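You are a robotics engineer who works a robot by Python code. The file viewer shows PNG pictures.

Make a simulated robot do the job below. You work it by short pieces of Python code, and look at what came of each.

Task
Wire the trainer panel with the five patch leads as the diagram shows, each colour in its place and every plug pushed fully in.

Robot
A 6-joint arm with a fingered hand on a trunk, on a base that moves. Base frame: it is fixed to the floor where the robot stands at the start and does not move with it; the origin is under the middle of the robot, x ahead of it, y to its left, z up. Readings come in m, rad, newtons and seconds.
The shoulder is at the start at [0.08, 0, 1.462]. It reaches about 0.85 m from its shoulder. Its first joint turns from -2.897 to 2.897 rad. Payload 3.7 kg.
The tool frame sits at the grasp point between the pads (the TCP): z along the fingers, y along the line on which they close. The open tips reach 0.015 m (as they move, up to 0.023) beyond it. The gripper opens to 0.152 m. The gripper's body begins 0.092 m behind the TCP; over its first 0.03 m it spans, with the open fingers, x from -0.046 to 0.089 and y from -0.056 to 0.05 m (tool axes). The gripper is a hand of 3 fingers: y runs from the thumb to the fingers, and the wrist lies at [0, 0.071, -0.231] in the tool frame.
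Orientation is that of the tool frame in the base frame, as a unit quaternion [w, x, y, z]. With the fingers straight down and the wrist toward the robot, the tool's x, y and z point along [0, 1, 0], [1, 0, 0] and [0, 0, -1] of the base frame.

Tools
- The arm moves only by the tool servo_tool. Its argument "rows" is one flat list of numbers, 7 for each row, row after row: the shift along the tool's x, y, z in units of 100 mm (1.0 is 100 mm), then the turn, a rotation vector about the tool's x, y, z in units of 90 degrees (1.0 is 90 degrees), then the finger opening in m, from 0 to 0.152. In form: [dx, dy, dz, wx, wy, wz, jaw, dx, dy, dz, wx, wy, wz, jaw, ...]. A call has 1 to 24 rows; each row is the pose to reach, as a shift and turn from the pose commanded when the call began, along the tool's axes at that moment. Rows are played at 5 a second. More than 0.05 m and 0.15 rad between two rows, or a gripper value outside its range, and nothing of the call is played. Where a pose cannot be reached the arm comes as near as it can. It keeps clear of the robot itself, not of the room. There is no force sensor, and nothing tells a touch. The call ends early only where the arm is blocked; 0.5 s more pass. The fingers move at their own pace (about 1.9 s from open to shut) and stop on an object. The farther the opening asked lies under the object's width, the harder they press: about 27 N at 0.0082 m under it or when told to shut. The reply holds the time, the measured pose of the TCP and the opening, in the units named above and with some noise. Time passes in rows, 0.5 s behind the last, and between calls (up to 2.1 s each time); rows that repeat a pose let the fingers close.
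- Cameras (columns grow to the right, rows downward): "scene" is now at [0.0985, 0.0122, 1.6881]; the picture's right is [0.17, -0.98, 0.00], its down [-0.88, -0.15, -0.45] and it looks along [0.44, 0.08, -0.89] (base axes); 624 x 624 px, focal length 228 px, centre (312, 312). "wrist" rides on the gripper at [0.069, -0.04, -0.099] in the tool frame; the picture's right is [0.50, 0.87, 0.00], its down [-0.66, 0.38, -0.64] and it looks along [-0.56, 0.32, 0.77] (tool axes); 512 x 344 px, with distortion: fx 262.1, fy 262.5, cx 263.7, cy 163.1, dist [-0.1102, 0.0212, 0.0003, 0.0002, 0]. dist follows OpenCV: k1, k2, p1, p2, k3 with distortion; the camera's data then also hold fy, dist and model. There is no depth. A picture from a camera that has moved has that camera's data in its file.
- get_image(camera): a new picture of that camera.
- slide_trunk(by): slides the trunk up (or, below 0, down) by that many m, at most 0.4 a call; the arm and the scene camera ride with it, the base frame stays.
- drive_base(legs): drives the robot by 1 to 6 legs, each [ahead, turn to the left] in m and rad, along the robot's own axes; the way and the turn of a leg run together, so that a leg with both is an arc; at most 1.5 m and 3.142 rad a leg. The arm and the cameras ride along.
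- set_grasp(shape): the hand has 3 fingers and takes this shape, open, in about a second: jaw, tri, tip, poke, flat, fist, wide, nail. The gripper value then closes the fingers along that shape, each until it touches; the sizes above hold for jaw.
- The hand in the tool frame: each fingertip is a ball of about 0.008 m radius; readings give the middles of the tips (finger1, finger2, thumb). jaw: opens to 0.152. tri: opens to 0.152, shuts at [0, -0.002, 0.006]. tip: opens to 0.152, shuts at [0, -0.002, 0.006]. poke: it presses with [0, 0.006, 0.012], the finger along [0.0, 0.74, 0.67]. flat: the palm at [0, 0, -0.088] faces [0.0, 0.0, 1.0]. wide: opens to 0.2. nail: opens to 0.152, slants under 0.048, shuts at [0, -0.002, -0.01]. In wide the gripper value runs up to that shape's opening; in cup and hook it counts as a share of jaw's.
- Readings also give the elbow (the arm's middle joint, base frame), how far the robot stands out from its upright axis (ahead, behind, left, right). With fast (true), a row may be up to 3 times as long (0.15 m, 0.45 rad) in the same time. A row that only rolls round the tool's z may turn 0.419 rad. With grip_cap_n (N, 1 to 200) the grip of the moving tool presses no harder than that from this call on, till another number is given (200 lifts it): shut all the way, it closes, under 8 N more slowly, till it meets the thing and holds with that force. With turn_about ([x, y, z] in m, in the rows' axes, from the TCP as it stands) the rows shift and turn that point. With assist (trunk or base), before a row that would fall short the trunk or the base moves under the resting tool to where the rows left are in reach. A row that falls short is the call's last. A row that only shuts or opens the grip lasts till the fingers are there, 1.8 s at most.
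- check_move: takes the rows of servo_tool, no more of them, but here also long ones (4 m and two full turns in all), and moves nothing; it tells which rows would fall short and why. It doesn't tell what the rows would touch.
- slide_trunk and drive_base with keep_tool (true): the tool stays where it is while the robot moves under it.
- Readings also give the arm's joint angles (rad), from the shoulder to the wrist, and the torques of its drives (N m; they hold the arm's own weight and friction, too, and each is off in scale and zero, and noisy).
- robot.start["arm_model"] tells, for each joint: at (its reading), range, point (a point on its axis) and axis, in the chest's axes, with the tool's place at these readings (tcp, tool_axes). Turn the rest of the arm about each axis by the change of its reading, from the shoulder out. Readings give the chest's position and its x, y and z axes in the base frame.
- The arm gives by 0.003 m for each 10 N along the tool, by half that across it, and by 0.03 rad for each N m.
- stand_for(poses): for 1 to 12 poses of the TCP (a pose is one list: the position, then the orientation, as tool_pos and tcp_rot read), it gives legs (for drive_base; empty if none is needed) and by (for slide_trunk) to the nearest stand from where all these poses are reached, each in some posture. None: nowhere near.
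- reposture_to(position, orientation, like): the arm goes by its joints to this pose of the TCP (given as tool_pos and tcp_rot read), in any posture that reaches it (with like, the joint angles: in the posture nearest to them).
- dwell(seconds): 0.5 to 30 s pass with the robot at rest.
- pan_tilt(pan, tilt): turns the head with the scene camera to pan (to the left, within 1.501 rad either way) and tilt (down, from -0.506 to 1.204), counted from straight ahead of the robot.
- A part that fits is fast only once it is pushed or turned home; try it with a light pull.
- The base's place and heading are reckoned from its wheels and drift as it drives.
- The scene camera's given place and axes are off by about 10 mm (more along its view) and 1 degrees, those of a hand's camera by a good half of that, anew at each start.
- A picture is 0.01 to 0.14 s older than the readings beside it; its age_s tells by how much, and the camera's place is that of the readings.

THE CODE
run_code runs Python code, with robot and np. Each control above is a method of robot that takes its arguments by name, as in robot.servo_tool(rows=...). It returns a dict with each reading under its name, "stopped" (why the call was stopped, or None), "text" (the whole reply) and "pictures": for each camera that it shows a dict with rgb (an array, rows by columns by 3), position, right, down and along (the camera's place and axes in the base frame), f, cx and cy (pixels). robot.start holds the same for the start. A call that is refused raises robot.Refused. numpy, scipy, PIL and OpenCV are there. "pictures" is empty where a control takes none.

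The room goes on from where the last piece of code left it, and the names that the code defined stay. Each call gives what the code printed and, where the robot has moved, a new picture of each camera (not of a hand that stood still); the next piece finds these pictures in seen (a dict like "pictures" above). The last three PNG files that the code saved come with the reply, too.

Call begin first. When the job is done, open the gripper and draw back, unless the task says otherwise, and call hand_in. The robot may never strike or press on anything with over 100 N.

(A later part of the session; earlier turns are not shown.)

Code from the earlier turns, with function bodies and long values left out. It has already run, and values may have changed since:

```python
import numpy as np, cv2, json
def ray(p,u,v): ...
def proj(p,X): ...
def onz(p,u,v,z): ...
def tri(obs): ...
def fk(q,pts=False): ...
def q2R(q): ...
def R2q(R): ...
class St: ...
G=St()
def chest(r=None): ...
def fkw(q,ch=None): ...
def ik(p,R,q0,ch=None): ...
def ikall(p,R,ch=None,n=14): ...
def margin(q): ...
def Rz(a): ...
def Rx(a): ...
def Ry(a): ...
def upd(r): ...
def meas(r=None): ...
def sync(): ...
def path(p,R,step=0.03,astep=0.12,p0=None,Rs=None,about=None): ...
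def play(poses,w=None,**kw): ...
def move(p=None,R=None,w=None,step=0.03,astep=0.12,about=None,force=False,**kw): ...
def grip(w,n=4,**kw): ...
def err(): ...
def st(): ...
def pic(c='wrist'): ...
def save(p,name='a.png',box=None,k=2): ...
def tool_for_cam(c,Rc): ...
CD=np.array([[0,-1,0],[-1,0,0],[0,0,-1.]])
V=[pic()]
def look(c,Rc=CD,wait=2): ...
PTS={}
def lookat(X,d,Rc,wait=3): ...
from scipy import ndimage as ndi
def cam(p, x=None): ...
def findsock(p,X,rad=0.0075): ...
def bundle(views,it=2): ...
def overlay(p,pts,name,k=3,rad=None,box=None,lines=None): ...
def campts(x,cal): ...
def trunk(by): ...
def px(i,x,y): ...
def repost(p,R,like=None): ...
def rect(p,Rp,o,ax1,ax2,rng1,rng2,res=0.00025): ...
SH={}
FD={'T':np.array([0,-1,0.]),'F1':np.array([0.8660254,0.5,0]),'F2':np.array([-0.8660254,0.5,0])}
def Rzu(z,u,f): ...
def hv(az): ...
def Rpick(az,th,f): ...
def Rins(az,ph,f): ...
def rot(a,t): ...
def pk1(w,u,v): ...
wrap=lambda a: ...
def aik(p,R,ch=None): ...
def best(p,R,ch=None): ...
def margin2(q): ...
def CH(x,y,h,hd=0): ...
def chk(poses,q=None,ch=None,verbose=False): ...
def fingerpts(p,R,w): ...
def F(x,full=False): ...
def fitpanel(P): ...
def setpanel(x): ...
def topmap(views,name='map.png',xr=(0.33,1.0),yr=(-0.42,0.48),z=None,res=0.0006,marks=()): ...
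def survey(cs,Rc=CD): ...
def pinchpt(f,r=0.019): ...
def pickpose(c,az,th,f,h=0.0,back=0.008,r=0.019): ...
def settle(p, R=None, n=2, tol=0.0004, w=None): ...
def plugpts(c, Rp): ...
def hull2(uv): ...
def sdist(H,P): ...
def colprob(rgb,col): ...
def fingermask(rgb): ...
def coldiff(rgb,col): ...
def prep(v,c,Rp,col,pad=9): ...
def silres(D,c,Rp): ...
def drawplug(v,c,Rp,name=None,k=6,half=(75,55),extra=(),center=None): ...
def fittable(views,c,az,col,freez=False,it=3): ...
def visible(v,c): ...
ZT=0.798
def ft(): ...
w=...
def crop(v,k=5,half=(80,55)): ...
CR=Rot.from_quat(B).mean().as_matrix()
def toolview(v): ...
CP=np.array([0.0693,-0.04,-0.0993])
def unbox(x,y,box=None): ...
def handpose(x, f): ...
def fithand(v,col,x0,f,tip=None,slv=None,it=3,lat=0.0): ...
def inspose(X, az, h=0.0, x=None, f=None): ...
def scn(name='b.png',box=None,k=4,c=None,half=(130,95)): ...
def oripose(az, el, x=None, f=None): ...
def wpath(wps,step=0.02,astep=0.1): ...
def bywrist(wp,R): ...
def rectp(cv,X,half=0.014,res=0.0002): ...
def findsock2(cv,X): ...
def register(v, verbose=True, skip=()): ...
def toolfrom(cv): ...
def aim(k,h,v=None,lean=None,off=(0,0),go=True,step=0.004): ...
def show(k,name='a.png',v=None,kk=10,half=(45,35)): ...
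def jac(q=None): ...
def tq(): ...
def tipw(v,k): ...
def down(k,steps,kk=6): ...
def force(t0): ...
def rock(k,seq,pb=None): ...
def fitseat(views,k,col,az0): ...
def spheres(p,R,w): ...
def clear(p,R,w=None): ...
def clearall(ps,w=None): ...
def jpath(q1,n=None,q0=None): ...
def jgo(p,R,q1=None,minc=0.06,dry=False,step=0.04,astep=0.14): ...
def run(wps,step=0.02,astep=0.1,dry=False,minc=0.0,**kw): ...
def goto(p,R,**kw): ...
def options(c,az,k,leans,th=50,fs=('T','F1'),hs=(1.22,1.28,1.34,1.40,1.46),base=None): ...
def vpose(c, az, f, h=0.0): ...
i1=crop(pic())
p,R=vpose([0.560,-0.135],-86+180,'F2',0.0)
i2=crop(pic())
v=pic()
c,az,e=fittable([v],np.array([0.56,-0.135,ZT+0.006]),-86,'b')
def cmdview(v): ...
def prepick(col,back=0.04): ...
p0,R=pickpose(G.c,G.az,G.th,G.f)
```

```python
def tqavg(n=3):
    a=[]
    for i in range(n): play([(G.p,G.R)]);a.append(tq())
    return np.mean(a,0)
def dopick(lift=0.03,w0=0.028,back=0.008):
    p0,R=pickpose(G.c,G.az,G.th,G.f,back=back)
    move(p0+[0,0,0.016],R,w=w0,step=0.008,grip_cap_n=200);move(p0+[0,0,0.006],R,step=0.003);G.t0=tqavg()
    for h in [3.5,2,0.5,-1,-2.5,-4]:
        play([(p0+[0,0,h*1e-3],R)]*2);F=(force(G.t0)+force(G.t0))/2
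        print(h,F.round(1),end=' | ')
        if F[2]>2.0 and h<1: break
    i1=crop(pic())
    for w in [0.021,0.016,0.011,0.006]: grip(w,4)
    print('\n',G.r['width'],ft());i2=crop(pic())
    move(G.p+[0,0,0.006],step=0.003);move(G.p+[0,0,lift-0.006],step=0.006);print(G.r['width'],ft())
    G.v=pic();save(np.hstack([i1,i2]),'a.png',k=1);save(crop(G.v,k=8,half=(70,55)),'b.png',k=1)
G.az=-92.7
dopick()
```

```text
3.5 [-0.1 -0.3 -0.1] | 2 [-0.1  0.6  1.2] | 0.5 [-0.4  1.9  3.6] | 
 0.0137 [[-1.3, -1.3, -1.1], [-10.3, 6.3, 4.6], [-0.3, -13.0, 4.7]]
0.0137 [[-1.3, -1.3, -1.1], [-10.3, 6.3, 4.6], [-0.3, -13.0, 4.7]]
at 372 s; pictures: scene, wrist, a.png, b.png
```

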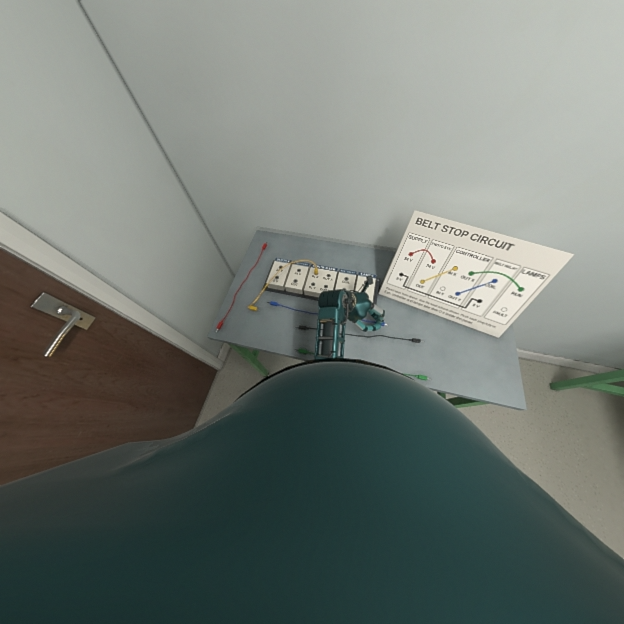

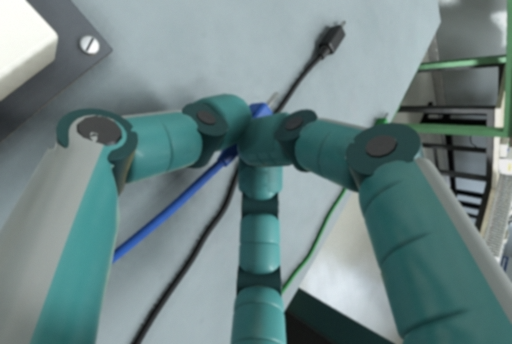

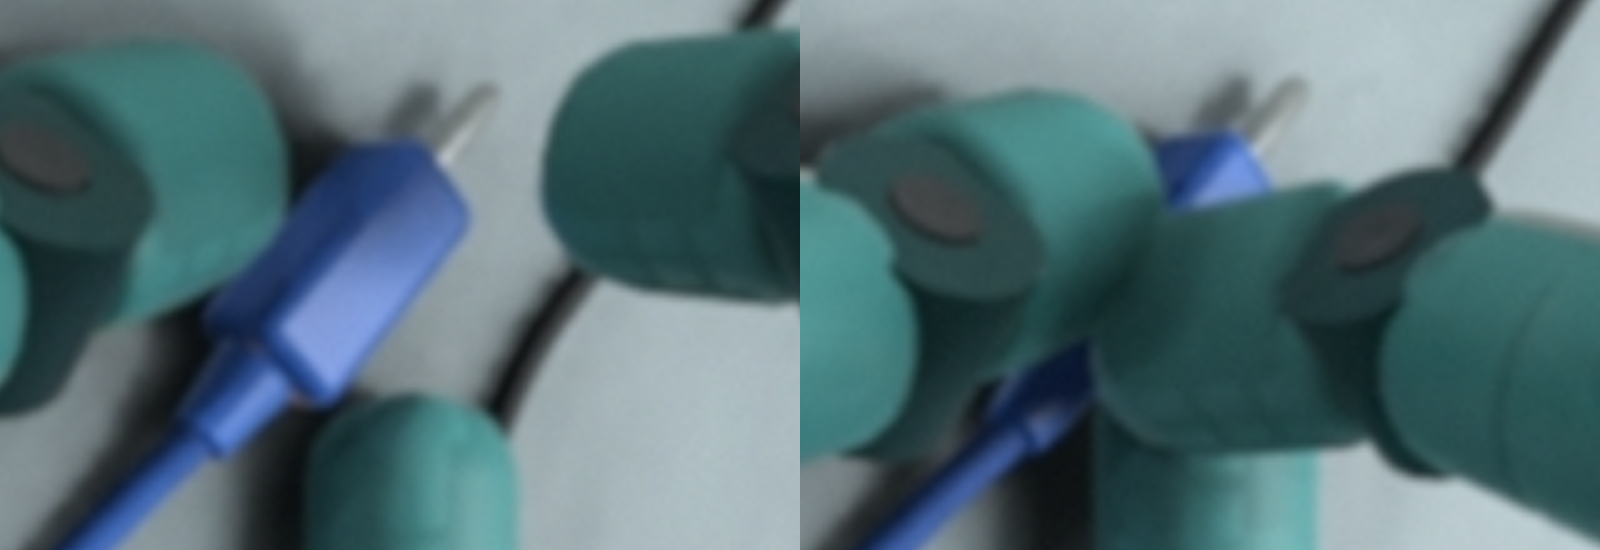

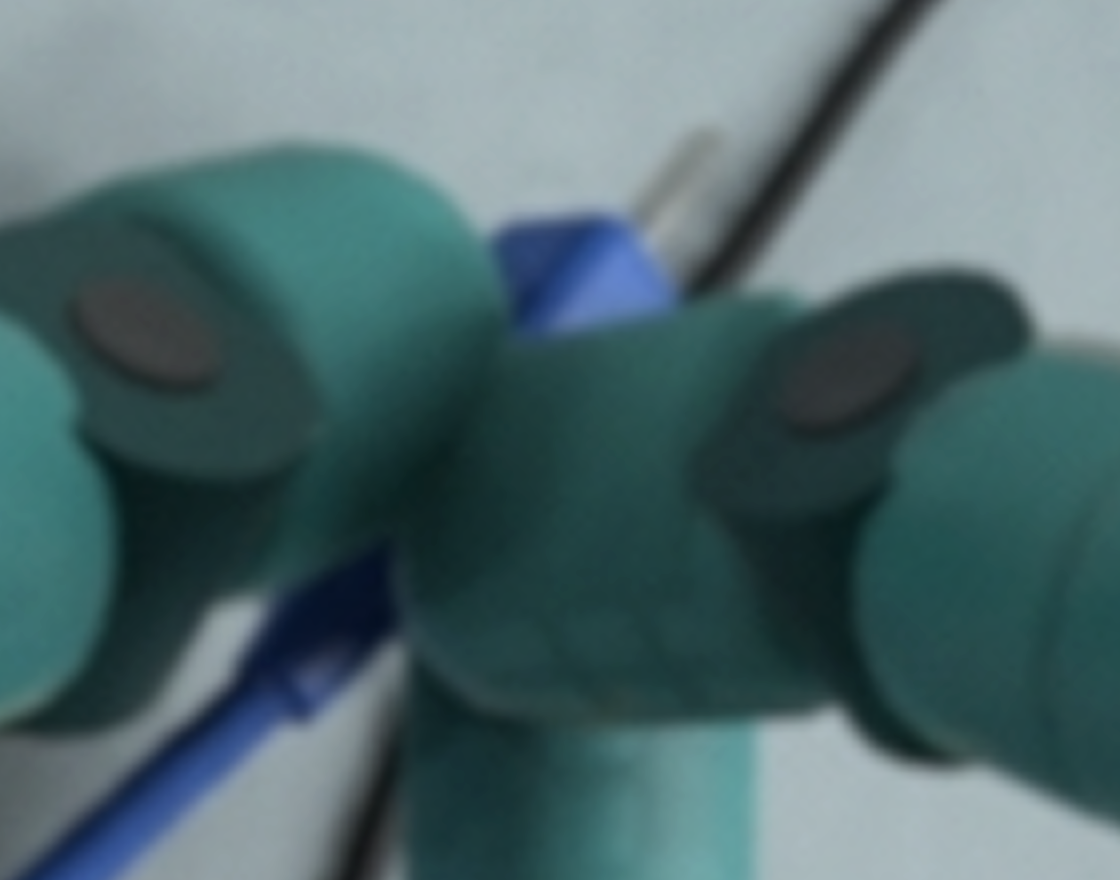

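```python
LAT={'T':0.001,'F1':-0.001}
def hand(tipxy,slvxy,col,v=None,name='b.png'):
    v=v or G.v;tip=unbox(*tipxy);slv=unbox(*slvxy) if slvxy else None
    G.x=fithand(v,col,[0,-3.5,17,41,0,0],G.f,tip,slv,lat=LAT[G.f]);c,Rp=handpose(G.x,G.f);print('in hand',G.x.round(1),tip,slv)
    if name: drawplug(toolview(v),c,Rp,name,k=7,half=(50,45))
hand((700,152),(275,688),'b',name='c.png')
G.lean=255
p2,R2=inspose(PTS['COIL'],G.lean,0.04)
run([(G.p+[0,0.015,0.09],G.R),([0.64,-0.04,0.95],oripose(262,50)),(p2+[0,0,0.02],R2),(p2,R2)],step=0.012,astep=0.08);grip(G.w,2)
print(ft());G.v=pic();save(crop(G.v,k=8,half=(70,55)),'a.png',k=1);x=scn()
```

```text
in hand [-0.9 -7.2 20.1 37.8  0.8 -0.1] [275.0625  94.5625] [221.9375 161.5625]
n 30 margin 0.23 jump 0.08 [ 0.37  0.53  0.    1.25  1.   -1.18  2.64] {'table': 0.044, 'panel': 0.028, 'card': 0.011, 'wall': 0.152, 'left': 0.505}
[[-1.8, -1.1, -1.7], [-10.3, 6.3, 4.6], [-0.2, -14.4, 4.2]]
at 380 s; pictures: scene, wrist, c.png, a.png, b.png
```

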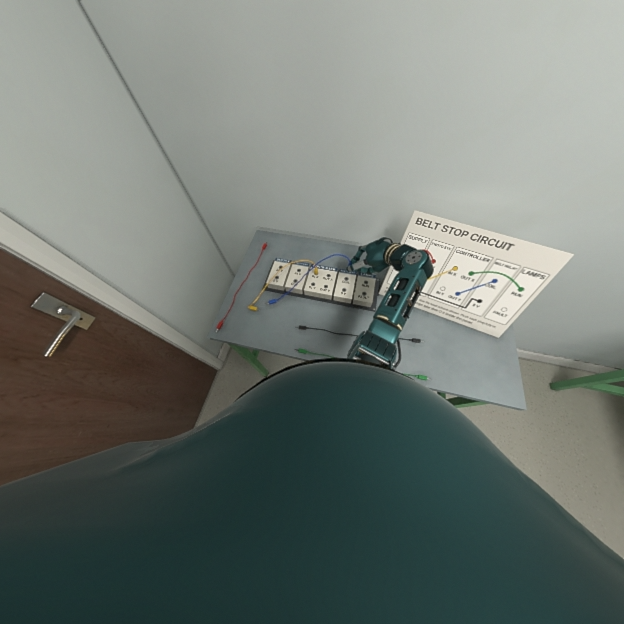

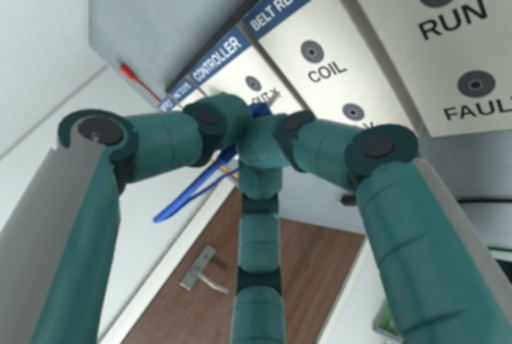

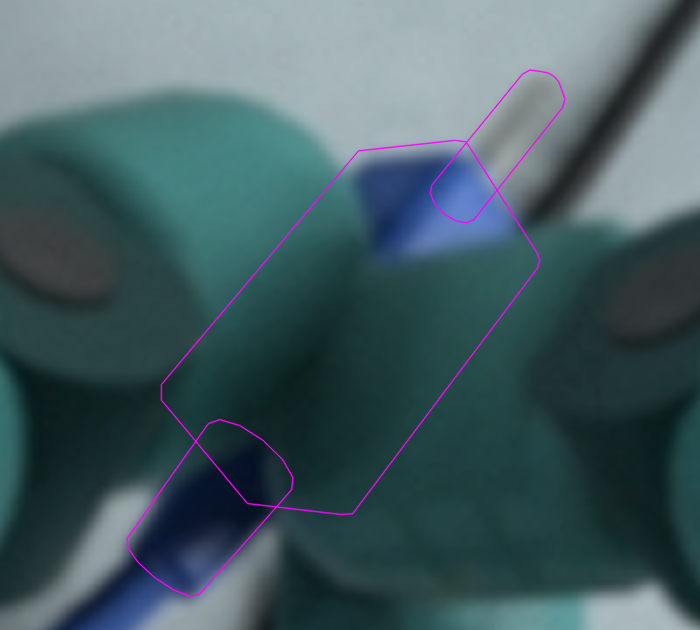

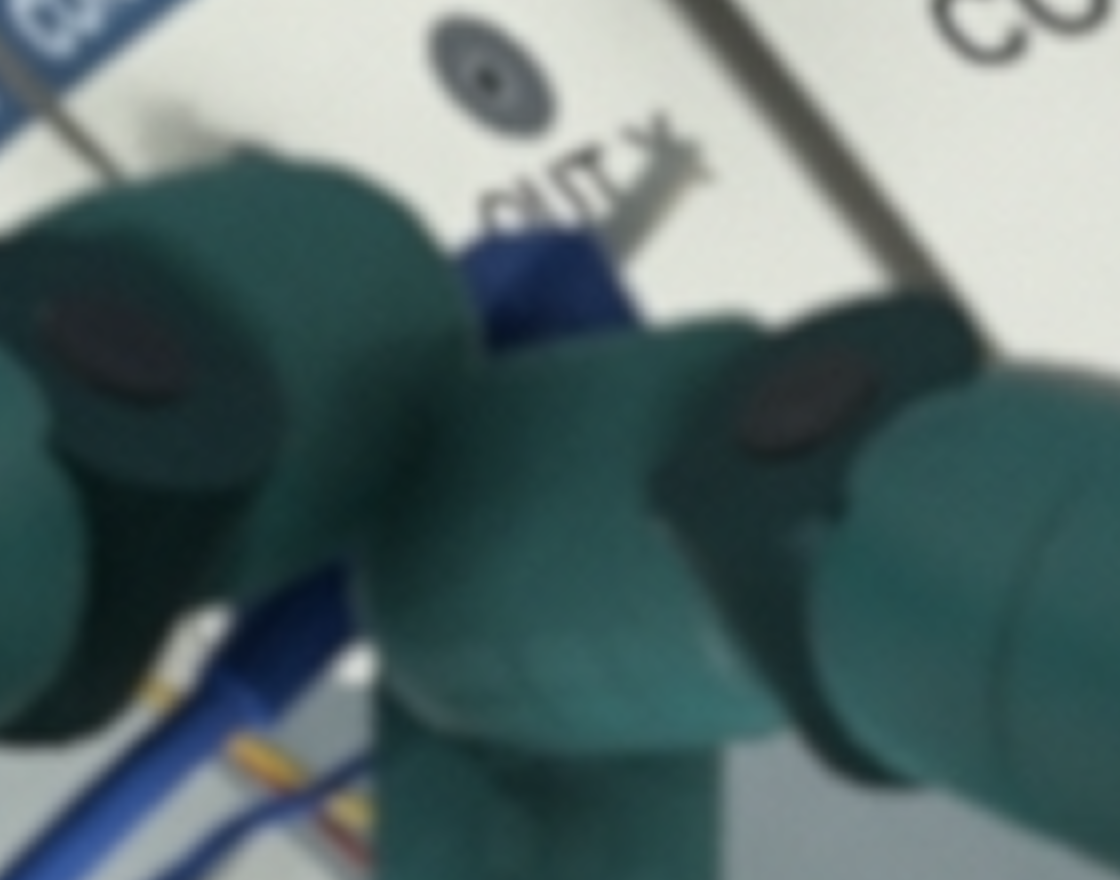

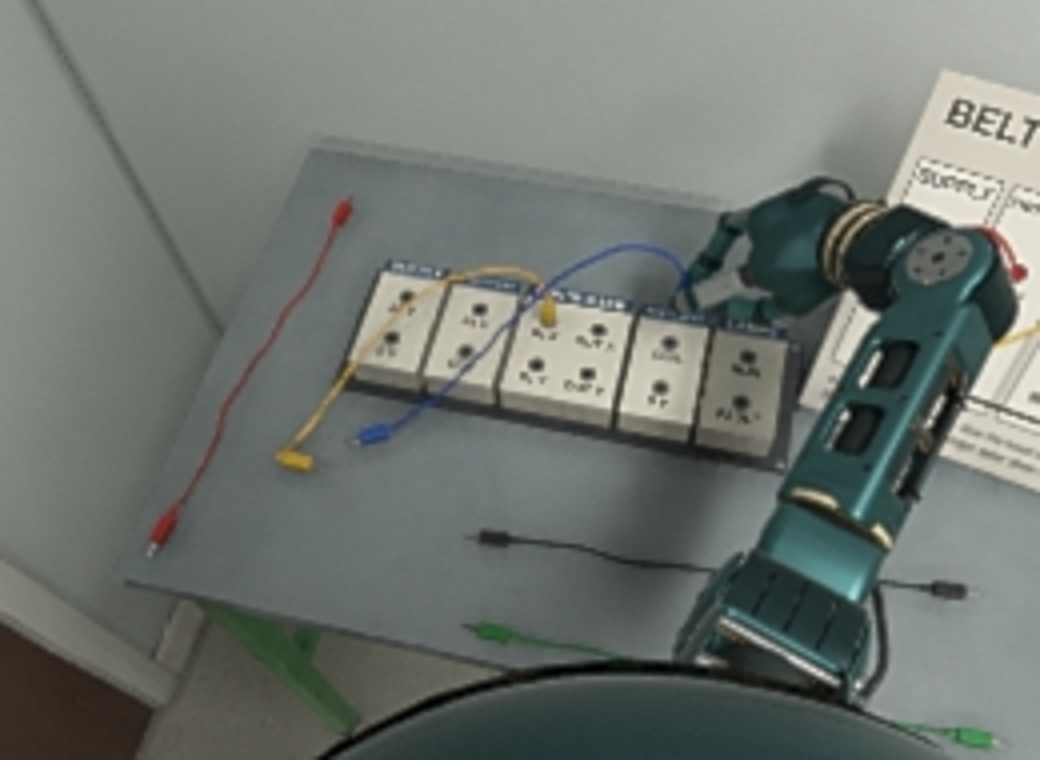

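```python
hand((678,166),(240,700),'b',name='c.png')
print(clear(*inspose(PTS['COIL'],G.lean,-0.016),0.026))
P_,r_=spheres(*inspose(PTS['COIL'],G.lean,-0.016),0.026);print(P_.round(3)[[2,3,6,7,10,11,12,13,14,15]])
aim('COIL',0.018,G.v);aim('COIL',0.005);im=show('COIL')
```

```text
in hand [-0.9 -7.  20.2 39.3  0.7 -0.1] [276.3125  94.3125] [221.5625 161.0625]
{'table': np.float64(0.034996951666284644), 'panel': np.float64(-0.009374990725744594), 'card': np.float64(-0.018234498119726876), 'wall': np.float64(0.1523854311592491), 'left': np.float64(0.5904995199696176)}
[[ 0.762 -0.038  0.915]
 [ 0.733 -0.081  0.959]
 [ 0.698 -0.088  0.863]
 [ 0.692 -0.113  0.925]
 [ 0.669 -0.013  0.916]
 [ 0.673 -0.065  0.96 ]
 [ 0.763 -0.135  0.917]
 [ 0.697 -0.097  0.961]
 [ 0.66  -0.135  0.995]
 [ 0.614 -0.172  1.021]]
reg [('OUTX', 62, 7.7), ('COIL', 72, 7.9), ('R0', 72, 7.8), ('FAULT', 72, 8.0)] [-0.15  0.7  -1.22 -0.73  0.37  0.38] res 0.6
tip now [ 0.42 -0.44 40.5 ] axis [-0.006 -0.027 -1.   ]
reg [('COIL', 72, 7.8), ('RUN', 45, 8.0), ('FAULT', 72, 7.9)] [ 0.32 -1.   -0.15 -0.69  0.68  0.84] res 0.4
tip now [ 0.1  -1.07 17.93] axis [-0.003 -0.    -1.   ]
tip [-0.62  1.3   5.3 ]
at 383 s; pictures: scene, wrist, c.png, a.png
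```

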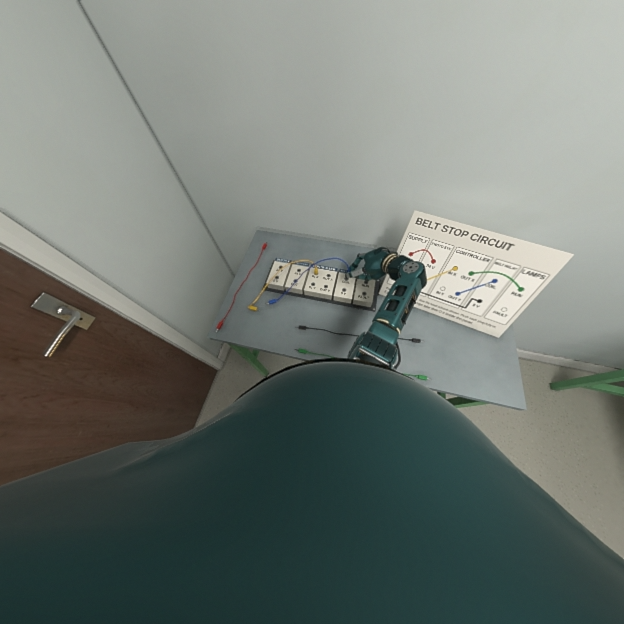

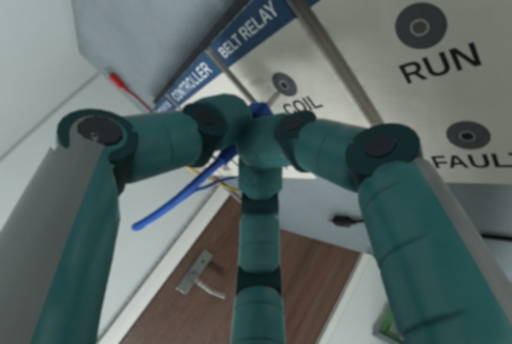

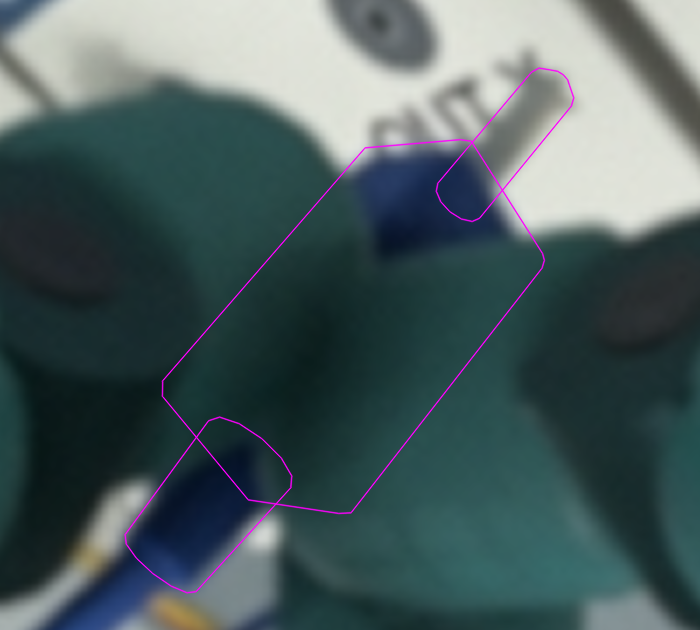

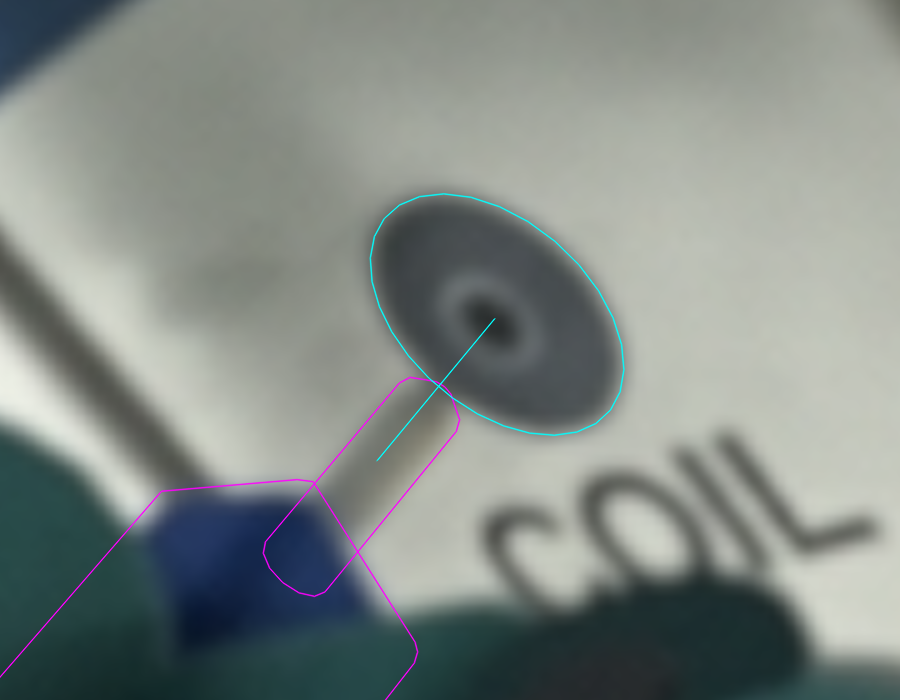

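```python
print(force(tq()),G.r['joint torques'])
move(G.p+[0,0,0.03],step=0.008)
def plane(v,a,b):
    o,d1=ray(cam(v),*a);_,d2=ray(cam(v),*b);n=np.cross(d1,d2);n/=np.linalg.norm(n);return n,n@o
pl=[plane(V[2],(381,143),(440,76)),plane(V[3],(110,255),(72,80))]
for z in [0.80,0.86,0.92,0.98,1.05]:
    A=np.array([pl[0][0],pl[1][0],[0,0,1]]);print(z,np.linalg.solve(A,[pl[0][1],pl[1][1],z]))
print(onz(cam(V[2]),411,0,ZT),onz(cam(V[2]),381,143,ZT))
c0=chest()[0]
for h in [1.34,1.38,1.42,1.46]:
    print(h,[(ln,round(float(min(best(*inspose(PTS['COIL'],ln,hh),CH(c0[0],0,h))[1] for hh in(-0.028,0.04))),2)) for ln in range(220,260,5)])
for ln in range(220,260,5): print(ln,spheres(*inspose(PTS['COIL'],ln,-0.016),0.026)[0][12].round(3))
```

```text
[-0. -0. -0.] [0.71, 15.55, -0.02, 7.33, 0.6, 0.26, 0.04]
0.8 [ 0.6925 -0.1309  0.8   ]
0.86 [ 0.7279 -0.1401  0.86  ]
0.92 [ 0.7633 -0.1494  0.92  ]
0.98 [ 0.7987 -0.1586  0.98  ]
1.05 [ 0.84   -0.1694  1.05  ]
[ 0.8688 -0.1767  0.798 ] [ 0.6973 -0.1359  0.798 ]
1.34 [(220, 0.16), (225, 0.1), (230, 0.06), (235, 0.0), (240, 0.08), (245, 0.18), (250, 0.28), (255, 0.37)]
1.38 [(220, 0.12), (225, 0.23), (230, 0.17), (235, 0.11), (240, 0.21), (245, 0.32), (250, 0.38), (255, 0.2)]
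1.42 [(220, 0.21), (225, 0.35), (230, 0.28), (235, 0.26), (240, 0.34), (245, 0.18), (250, -9.0), (255, -9.0)]
1.46 [(220, 0.38), (225, 0.33), (230, 0.21), (235, 0.03), (240, -9.0), (245, -9.0), (250, -9.0), (255, -9.0)]
220 [ 0.678 -0.136  0.917]
225 [ 0.69  -0.139  0.917]
230 [ 0.702 -0.141  0.917]
235 [ 0.714 -0.142  0.917]
240 [ 0.727 -0.142  0.917]
245 [ 0.739 -0.141  0.917]
250 [ 0.751 -0.139  0.917]
255 [ 0.763 -0.135  0.917]
at 385 s; pictures: scene, wrist
```

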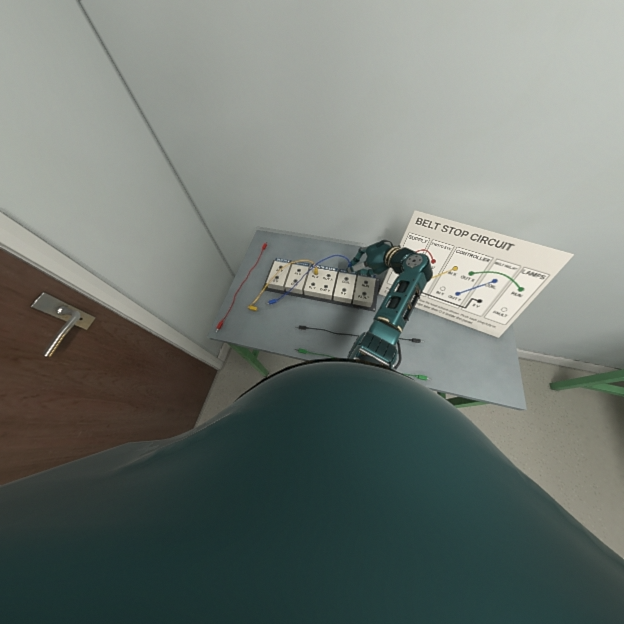

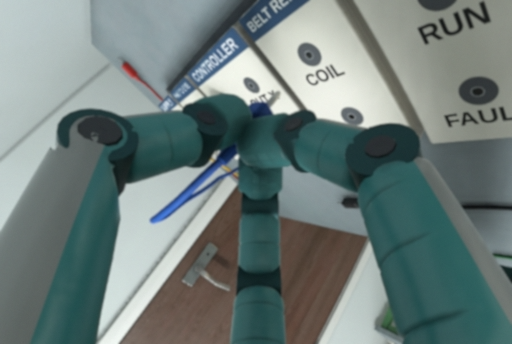

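```python
def clear(p,R,w=None):
    P,r=spheres(p,R,G.w if w is None else w);o={}
    o['table']=(P[:,2]-ZT-r).min()
    L=(P-G.panel[:3])@Rz(G.panel[3]);d=np.c_[np.abs(L[:,0]-0.005)-0.06,np.abs(L[:,1]+0.165)-0.20,L[:,2]]
    o['panel']=(np.linalg.norm(np.maximum(d,0),axis=1)+np.minimum(d.max(1),0)-r).min()
    a=np.array([-0.253,-0.967,0]);D=P-[0.692,-0.130,ZT]
    nn=np.array([-0.854*0.967,0.854*0.253,0.52]);d=np.c_[np.abs(D@a-0.22)-0.222,D@nn,D[:,2]-0.31]
    o['card']=(np.linalg.norm(np.maximum(d,0),axis=1)+np.minimum(d.max(1),0)-r).min()
    o['wall']=(0.94-P[:,0]-r).min();o['left']=(0.6-P[:,1]-r).min()
    return o
trunk(0.04);p2,R2=inspose(PTS['COIL'],243,0.035);run([(p2,R2)],astep=0.06)
trunk(0.04)
G.lean=232
p2,R2=inspose(PTS['COIL'],G.lean,0.035);p3,_=inspose(PTS['COIL'],G.lean,-0.03)
run([(p2,R2),(p3,R2)],dry=True);print(clear(*inspose(PTS['COIL'],G.lean,-0.016)))
run([(p2,R2)],astep=0.06);grip(G.w,2)
aim('COIL',0.015);aim('COIL',0.005);im=show('COIL')
```

```text
t 386.2 pos [ 0.7166 -0.0187  0.9161] err mm [1.2 0.6 1.2] deg [ 0.    0.06 -0.03] w 0.013 q [0.377, 0.527, 0.0, 1.07, 1.093, -1.096, 2.478] chest [0.1019, -0.0002, 1.3774]
n 4 margin 0.29 jump 0.07 [ 0.35  0.38  0.    1.31  0.95 -0.95  2.72] {'table': 0.092, 'panel': 0.047, 'card': 0.01, 'wall': 0.16, 'left': 0.592}
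t 388.9 pos [ 0.7131 -0.0186  0.9161] err mm [0.6 0.2 0.5] deg [0.08 0.16 0.01] w 0.0139 q [0.349, 0.403, 0.0, 1.127, 1.056, -0.859, 2.545] chest [0.1013, 0.0014, 1.4181]
n 6 margin 0.2 jump 0.14 [ 0.31  0.35  0.    0.96  1.22 -0.55  2.38] {'table': 0.027, 'panel': -0.017, 'card': 0.015, 'wall': 0.182, 'left': 0.583}
{'table': np.float64(0.04133609619044671), 'panel': np.float64(-0.0030358462015825285), 'card': np.float64(0.02199328784829873), 'wall': np.float64(0.18690108460014898), 'left': np.float64(0.5829011697382315)}
n 4 margin 0.2 jump 0.07 [ 0.31  0.29  0.    1.31  0.87 -0.7   2.81] {'table': 0.092, 'panel': 0.048, 'card': 0.032, 'wall': 0.18, 'left': 0.583}
reg [('COIL', 72, 7.8), ('R0', 72, 7.8)] [ 0.82 -0.12  0.35  0.41 -1.2   0.5 ] res 0.3
tip now [ 0.46  0.68 37.07] axis [-0.003  0.003 -1.   ]
reg [('INY', 37, 7.6), ('COIL', 72, 7.9), ('FAULT', 52, 8.0)] [ 0.55 -0.09 -1.06 -0.35 -0.4  -0.43] res 0.5
tip now [ 0.85 -1.12 14.76] axis [-0.003  0.001 -1.   ]
tip [ 0.35 -0.01  4.69]
at 395 s; pictures: scene, wrist, a.png
```

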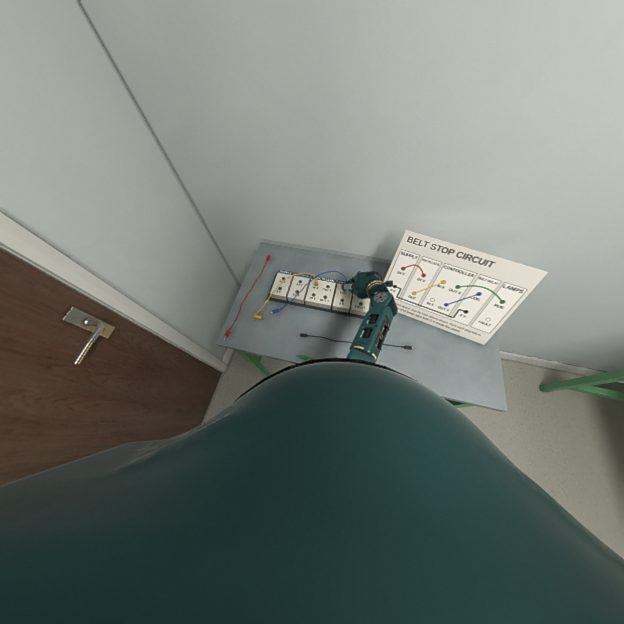

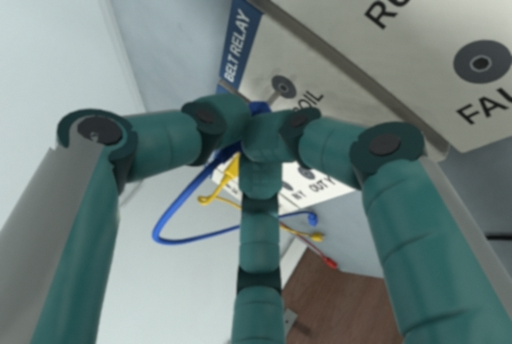

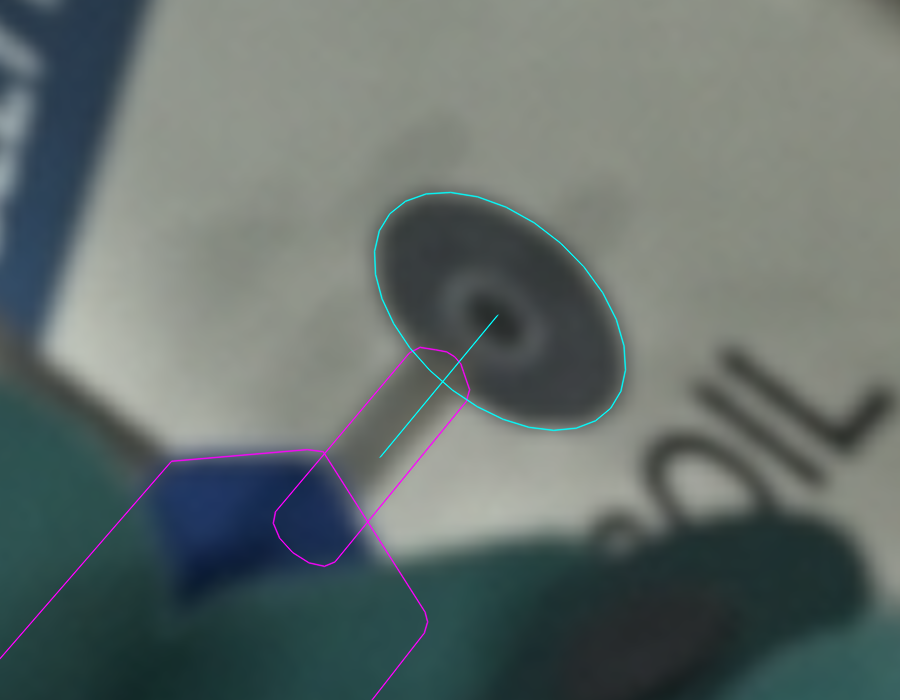

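```python
def tipcrop(v,kk=6):
    u=int(proj(cam(toolview(v)),handpose(G.x,G.f)[0]+handpose(G.x,G.f)[1][:,0]*0.017)[0][0])
    im=v['rgb'][68:138,u-40:u+40];g=min(2.2,max(1,170/np.percentile(im,90)))
    return cv2.resize(np.clip(im*g,0,255).astype(np.uint8),None,fx=kk,fy=kk,interpolation=cv2.INTER_CUBIC)
def grid(ims,name='a.png',n=3):
    ims=list(ims)
    while len(ims)%n and len(ims)>n: ims.append(ims[0]*0)
    save(np.vstack([np.hstack(ims[i:i+n]) for i in range(0,len(ims),n)]),name,k=1)
def enter(k,to=-5.0):
    G.t0=tqavg();ims=[]
    for i in range(9):
        v=pic();t=tipw(v,k);F=force(G.t0);print(t.round(1),F.round(1));ims.append(tipcrop(v))
        if t[2]<to+0.5 or F[2]>7: break
        d=np.r_[-0.7*t[:2] if t[2]>0.5 else [0,0],-min(2.0,t[2]-to+0.5)]
        play([(G.p+d*1e-3,G.R)]*2)
    G.ref=t[:2].copy();grid(ims[-6:])
def press(k,n=14,Fmax=23,goal=-18.5):
    ims=[];dith=[(1,0),(0,1),(-1,0),(0,-1)];last=np.zeros(2);j=0
    for i in range(n):
        v=pic();t=tipw(v,k);F=force(G.t0);print(i,t.round(1),F.round(1));ims.append(tipcrop(v))
        if t[2]<goal: break
        d=np.r_[np.clip(0.25*F[:2]*0+0.5*(G.ref-t[:2]),-1,1),-2.0 if F[2]<Fmax-3 else 0]
        d[:2]+=np.clip(0.15*F[:2],-0.6,0.6)
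        new=np.zeros(2)
        if F[2]>12: new=1.8*np.array(dith[j%4]);j+=1
        d[:2]+=new-last;last=new
        play([(G.p+d*1e-3,G.R)]*2)
    play([(G.p-np.r_[last,0]*1e-3,G.R)]*2)
    idx=np.linspace(0,len(ims)-1,6).round().astype(int);grid([ims[i] for i in idx])
enter('COIL')
```

```text
[0.2 0.1 4.6] [ 0.4  0.3 -0.5]
[-0.8 -0.2  3.4] [ 1.8  1.1 -1.7]
[0.3 1.  1.4] [ 0.2 -0.  -0.2]
[-0.6 -0.2 -0.8] [ 1.6  0.9 -1.2]
[-0.6 -0.5 -1.9] [-0.9 -0.4  3.2]
[-0.9  0.5 -2.5] [-1.   0.1  5.6]
[-1.   0.7 -3. ] [-0.8  0.7  6.7]
[-1.2  0.3 -6.2] [-0.9  0.3  5.8]
at 403 s; pictures: scene, wrist, a.png
```

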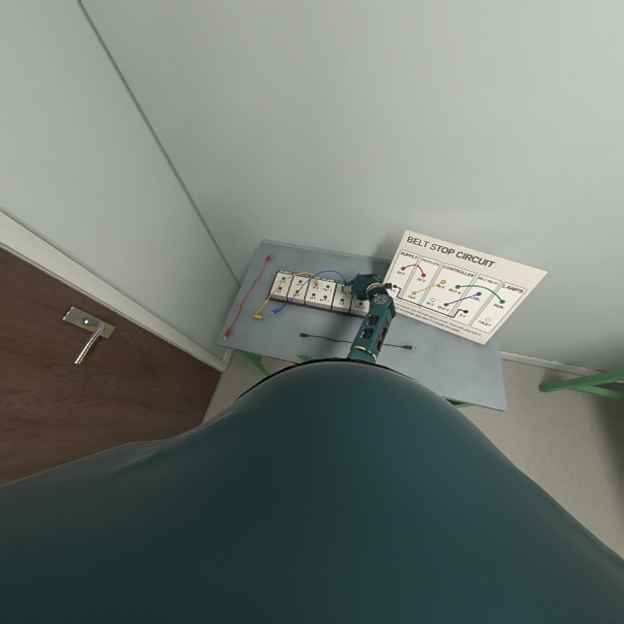

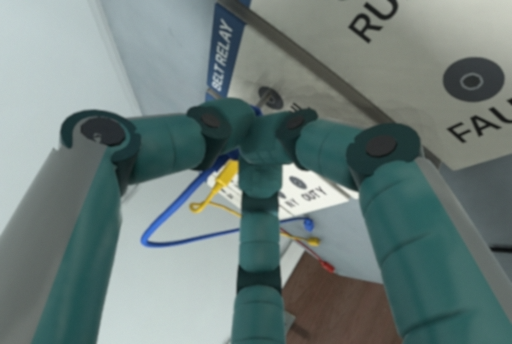

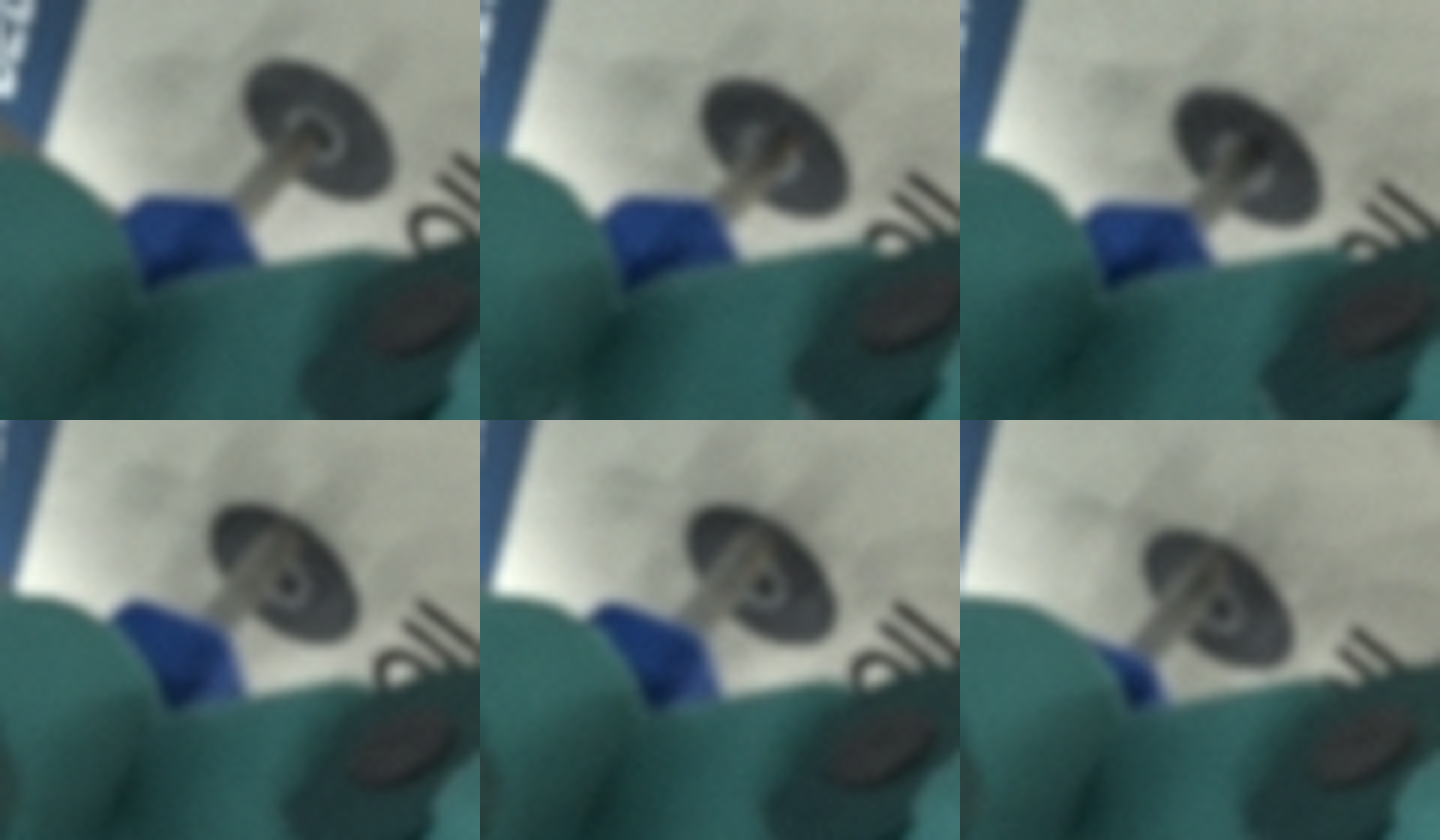

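```python
move(G.p+[0,0,0.02],step=0.004);grip(G.w,2);print(G.r['width'],ft())
G.v=pic();save(crop(G.v,k=8,half=(70,55)),'a.png',k=1)
```

```text
0.0049 [[10.1, 6.2, 5.7], [-9.6, 6.6, 6.2], [-0.5, -11.2, 6.3]]
at 405 s; pictures: scene, wrist, a.png
```

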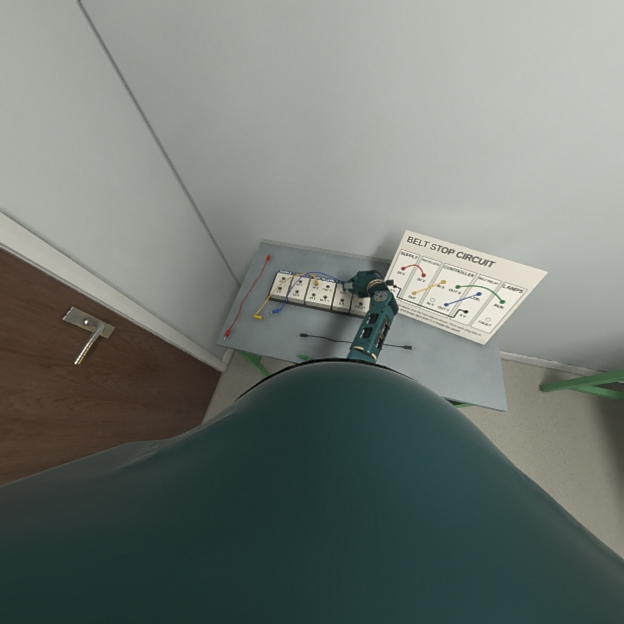

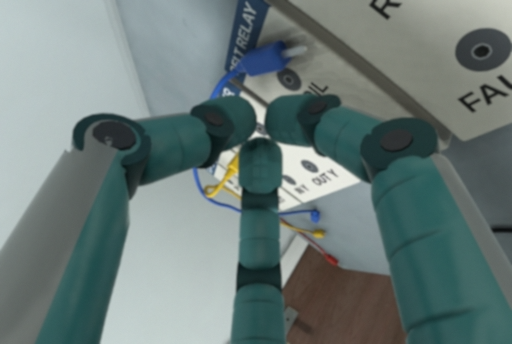

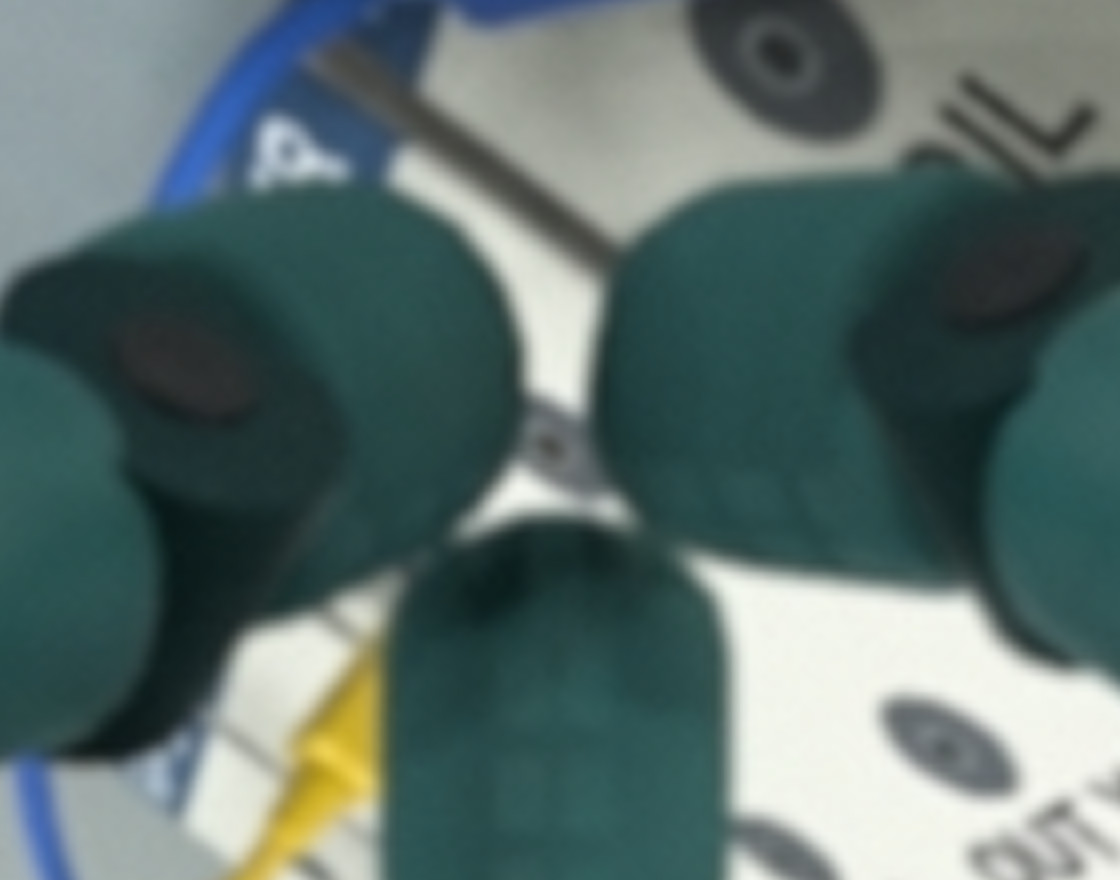

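```python
run([(G.p+[-0.02,0.0,0.06],G.R)],w=0.02);run([(G.p+[-0.04,0.02,0.05],G.R)])
p,R=tool_for_cam([0.68,0.04,1.12],CD)
jgo(p,R,minc=0.05);grip(0.152,7);v=pic();save(v,'a.png',k=2.5)
def edges(v,rows):
    out=[]
    for r_ in rows:
        f=v['rgb'][r_-1:r_+2,225:296].astype(float).mean(0);s_=f[:,0];g=np.gradient(ndi.gaussian_filter1d(s_,0.7))
        a=g[:35].argmin();b=35+g[35:].argmax()
        sub=lambda i:i+0.5*(g[i-1]-g[i+1])/(g[i-1]-2*g[i]+g[i+1])
        out.append((r_,225+(sub(a)+sub(b))/2,sub(b)-sub(a)))
    return np.array(out)
w=SH['nail'][1];print(edges(w,[185,195,205,255,275]).round(2).tolist())
w=SH['jaw'][1];print(edges(w,[165,175,185,195,230,250]).round(2).tolist())
ct=cam(toolview(w));print(proj(ct,np.array([FD['F2']*0.0185+[0,0,0.008],FD['F2']*0.03+[0,0,-0.012],FD['F2']*0.043+[0,0,-0.03]])))
```

```text
n 4 margin 0.04 jump 0.1 [ 0.32  0.22  0.    1.54  0.76 -0.82  2.96] {'table': 0.077, 'panel': 0.033, 'card': 0.048, 'wall': 0.189, 'left': 0.58}
n 4 margin -0.12 jump 6.24 [ 0.3   0.11  0.    1.87  0.63 -0.99 -3.12] {'table': 0.135, 'panel': 0.09, 'card': 0.1, 'wall': 0.214, 'left': 0.56}
Traceback (most recent call last):
  File "code68", line 2, in <module>
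    run([(G.p+[-0.02,0.0,0.06],G.R)],w=0.02);run([(G.p+[-0.04,0.02,0.05],G.R)])
                                             ~~~^^^^^^^^^^^^^^^^^^^^^^^^^^^^^^^
  File "code55", line 41, in run
    if e or j>0.8 or min(cl.values())<minc: raise Exception('path fails')
                                            ^^^^^^^^^^^^^^^^^^^^^^^^^^^^^
Exception: path fails
at 406 s; pictures: scene, wrist
```

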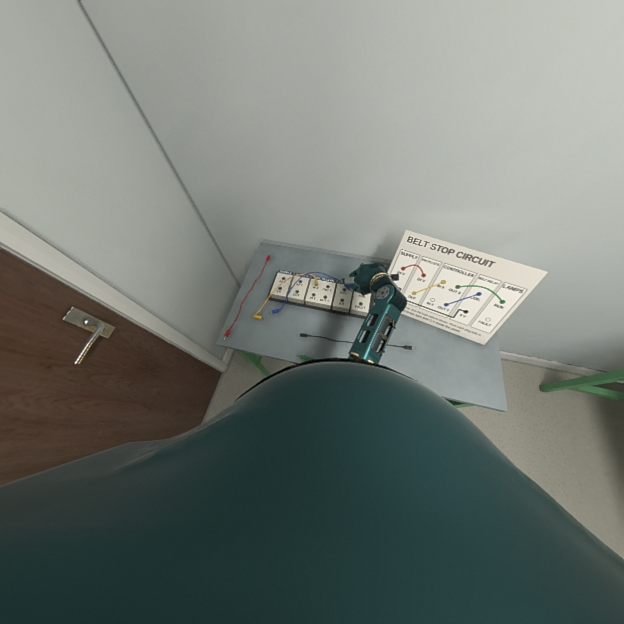

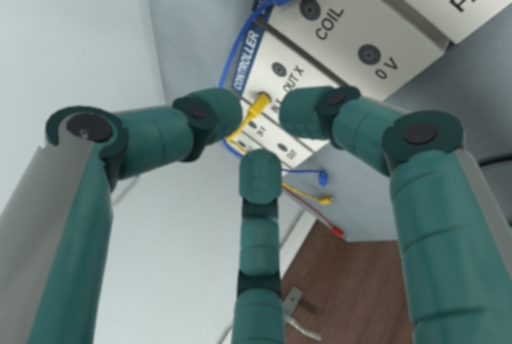

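```python
p,R=tool_for_cam([0.68,0.04,1.14],CD)
jgo(p,R,minc=0.05);grip(0.152,7);v=pic();save(v,'a.png',k=2.5)
def edges(v,rows):
    out=[]
    for r_ in rows:
        f=v['rgb'][r_-1:r_+2,225:296].astype(float).mean(0);s_=f[:,0];g=np.gradient(ndi.gaussian_filter1d(s_,0.7))
        a=g[1:35].argmin()+1;b=35+g[35:-1].argmax()
        sub=lambda i:i+0.5*(g[i-1]-g[i+1])/(g[i-1]-2*g[i]+g[i+1])
        out.append((r_,225+(sub(a)+sub(b))/2,sub(b)-sub(a)))
    return np.array(out)
w=SH['nail'][1];print(edges(w,[185,195,205,255,275]).round(2).tolist())
w=SH['jaw'][1];print(edges(w,[165,175,185,195,230,250]).round(2).tolist())
ct=cam(toolview(w));print(proj(ct,np.array([FD['F2']*0.0185+[0,0,0.008],FD['F2']*0.03+[0,0,-0.012],FD['F2']*0.043+[0,0,-0.03]])))
```

```text
jgo n 17 {'table': 0.123, 'panel': 0.078, 'card': 0.087, 'wall': 0.206, 'left': 0.499} box [ 0.68 -0.01  0.95] [0.69 0.04 1.01] [ 0.07  0.12  0.    1.9   0.75 -1.09  1.77]
[[185.0, 259.73, 47.23], [195.0, 259.63, 46.3], [205.0, 259.68, 45.2], [255.0, 259.23, 38.63], [275.0, 259.05, 39.13]]
[[165.0, 260.2, 42.99], [175.0, 260.16, 43.16], [185.0, 260.03, 43.23], [195.0, 259.81, 36.55], [230.0, 259.41, 38.69], [250.0, 259.17, 39.68]]
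[[260.6091 164.4622]
 [260.0646 211.0995]
 [259.5728 260.5067]]
at 413 s; pictures: scene, wrist, a.png
```

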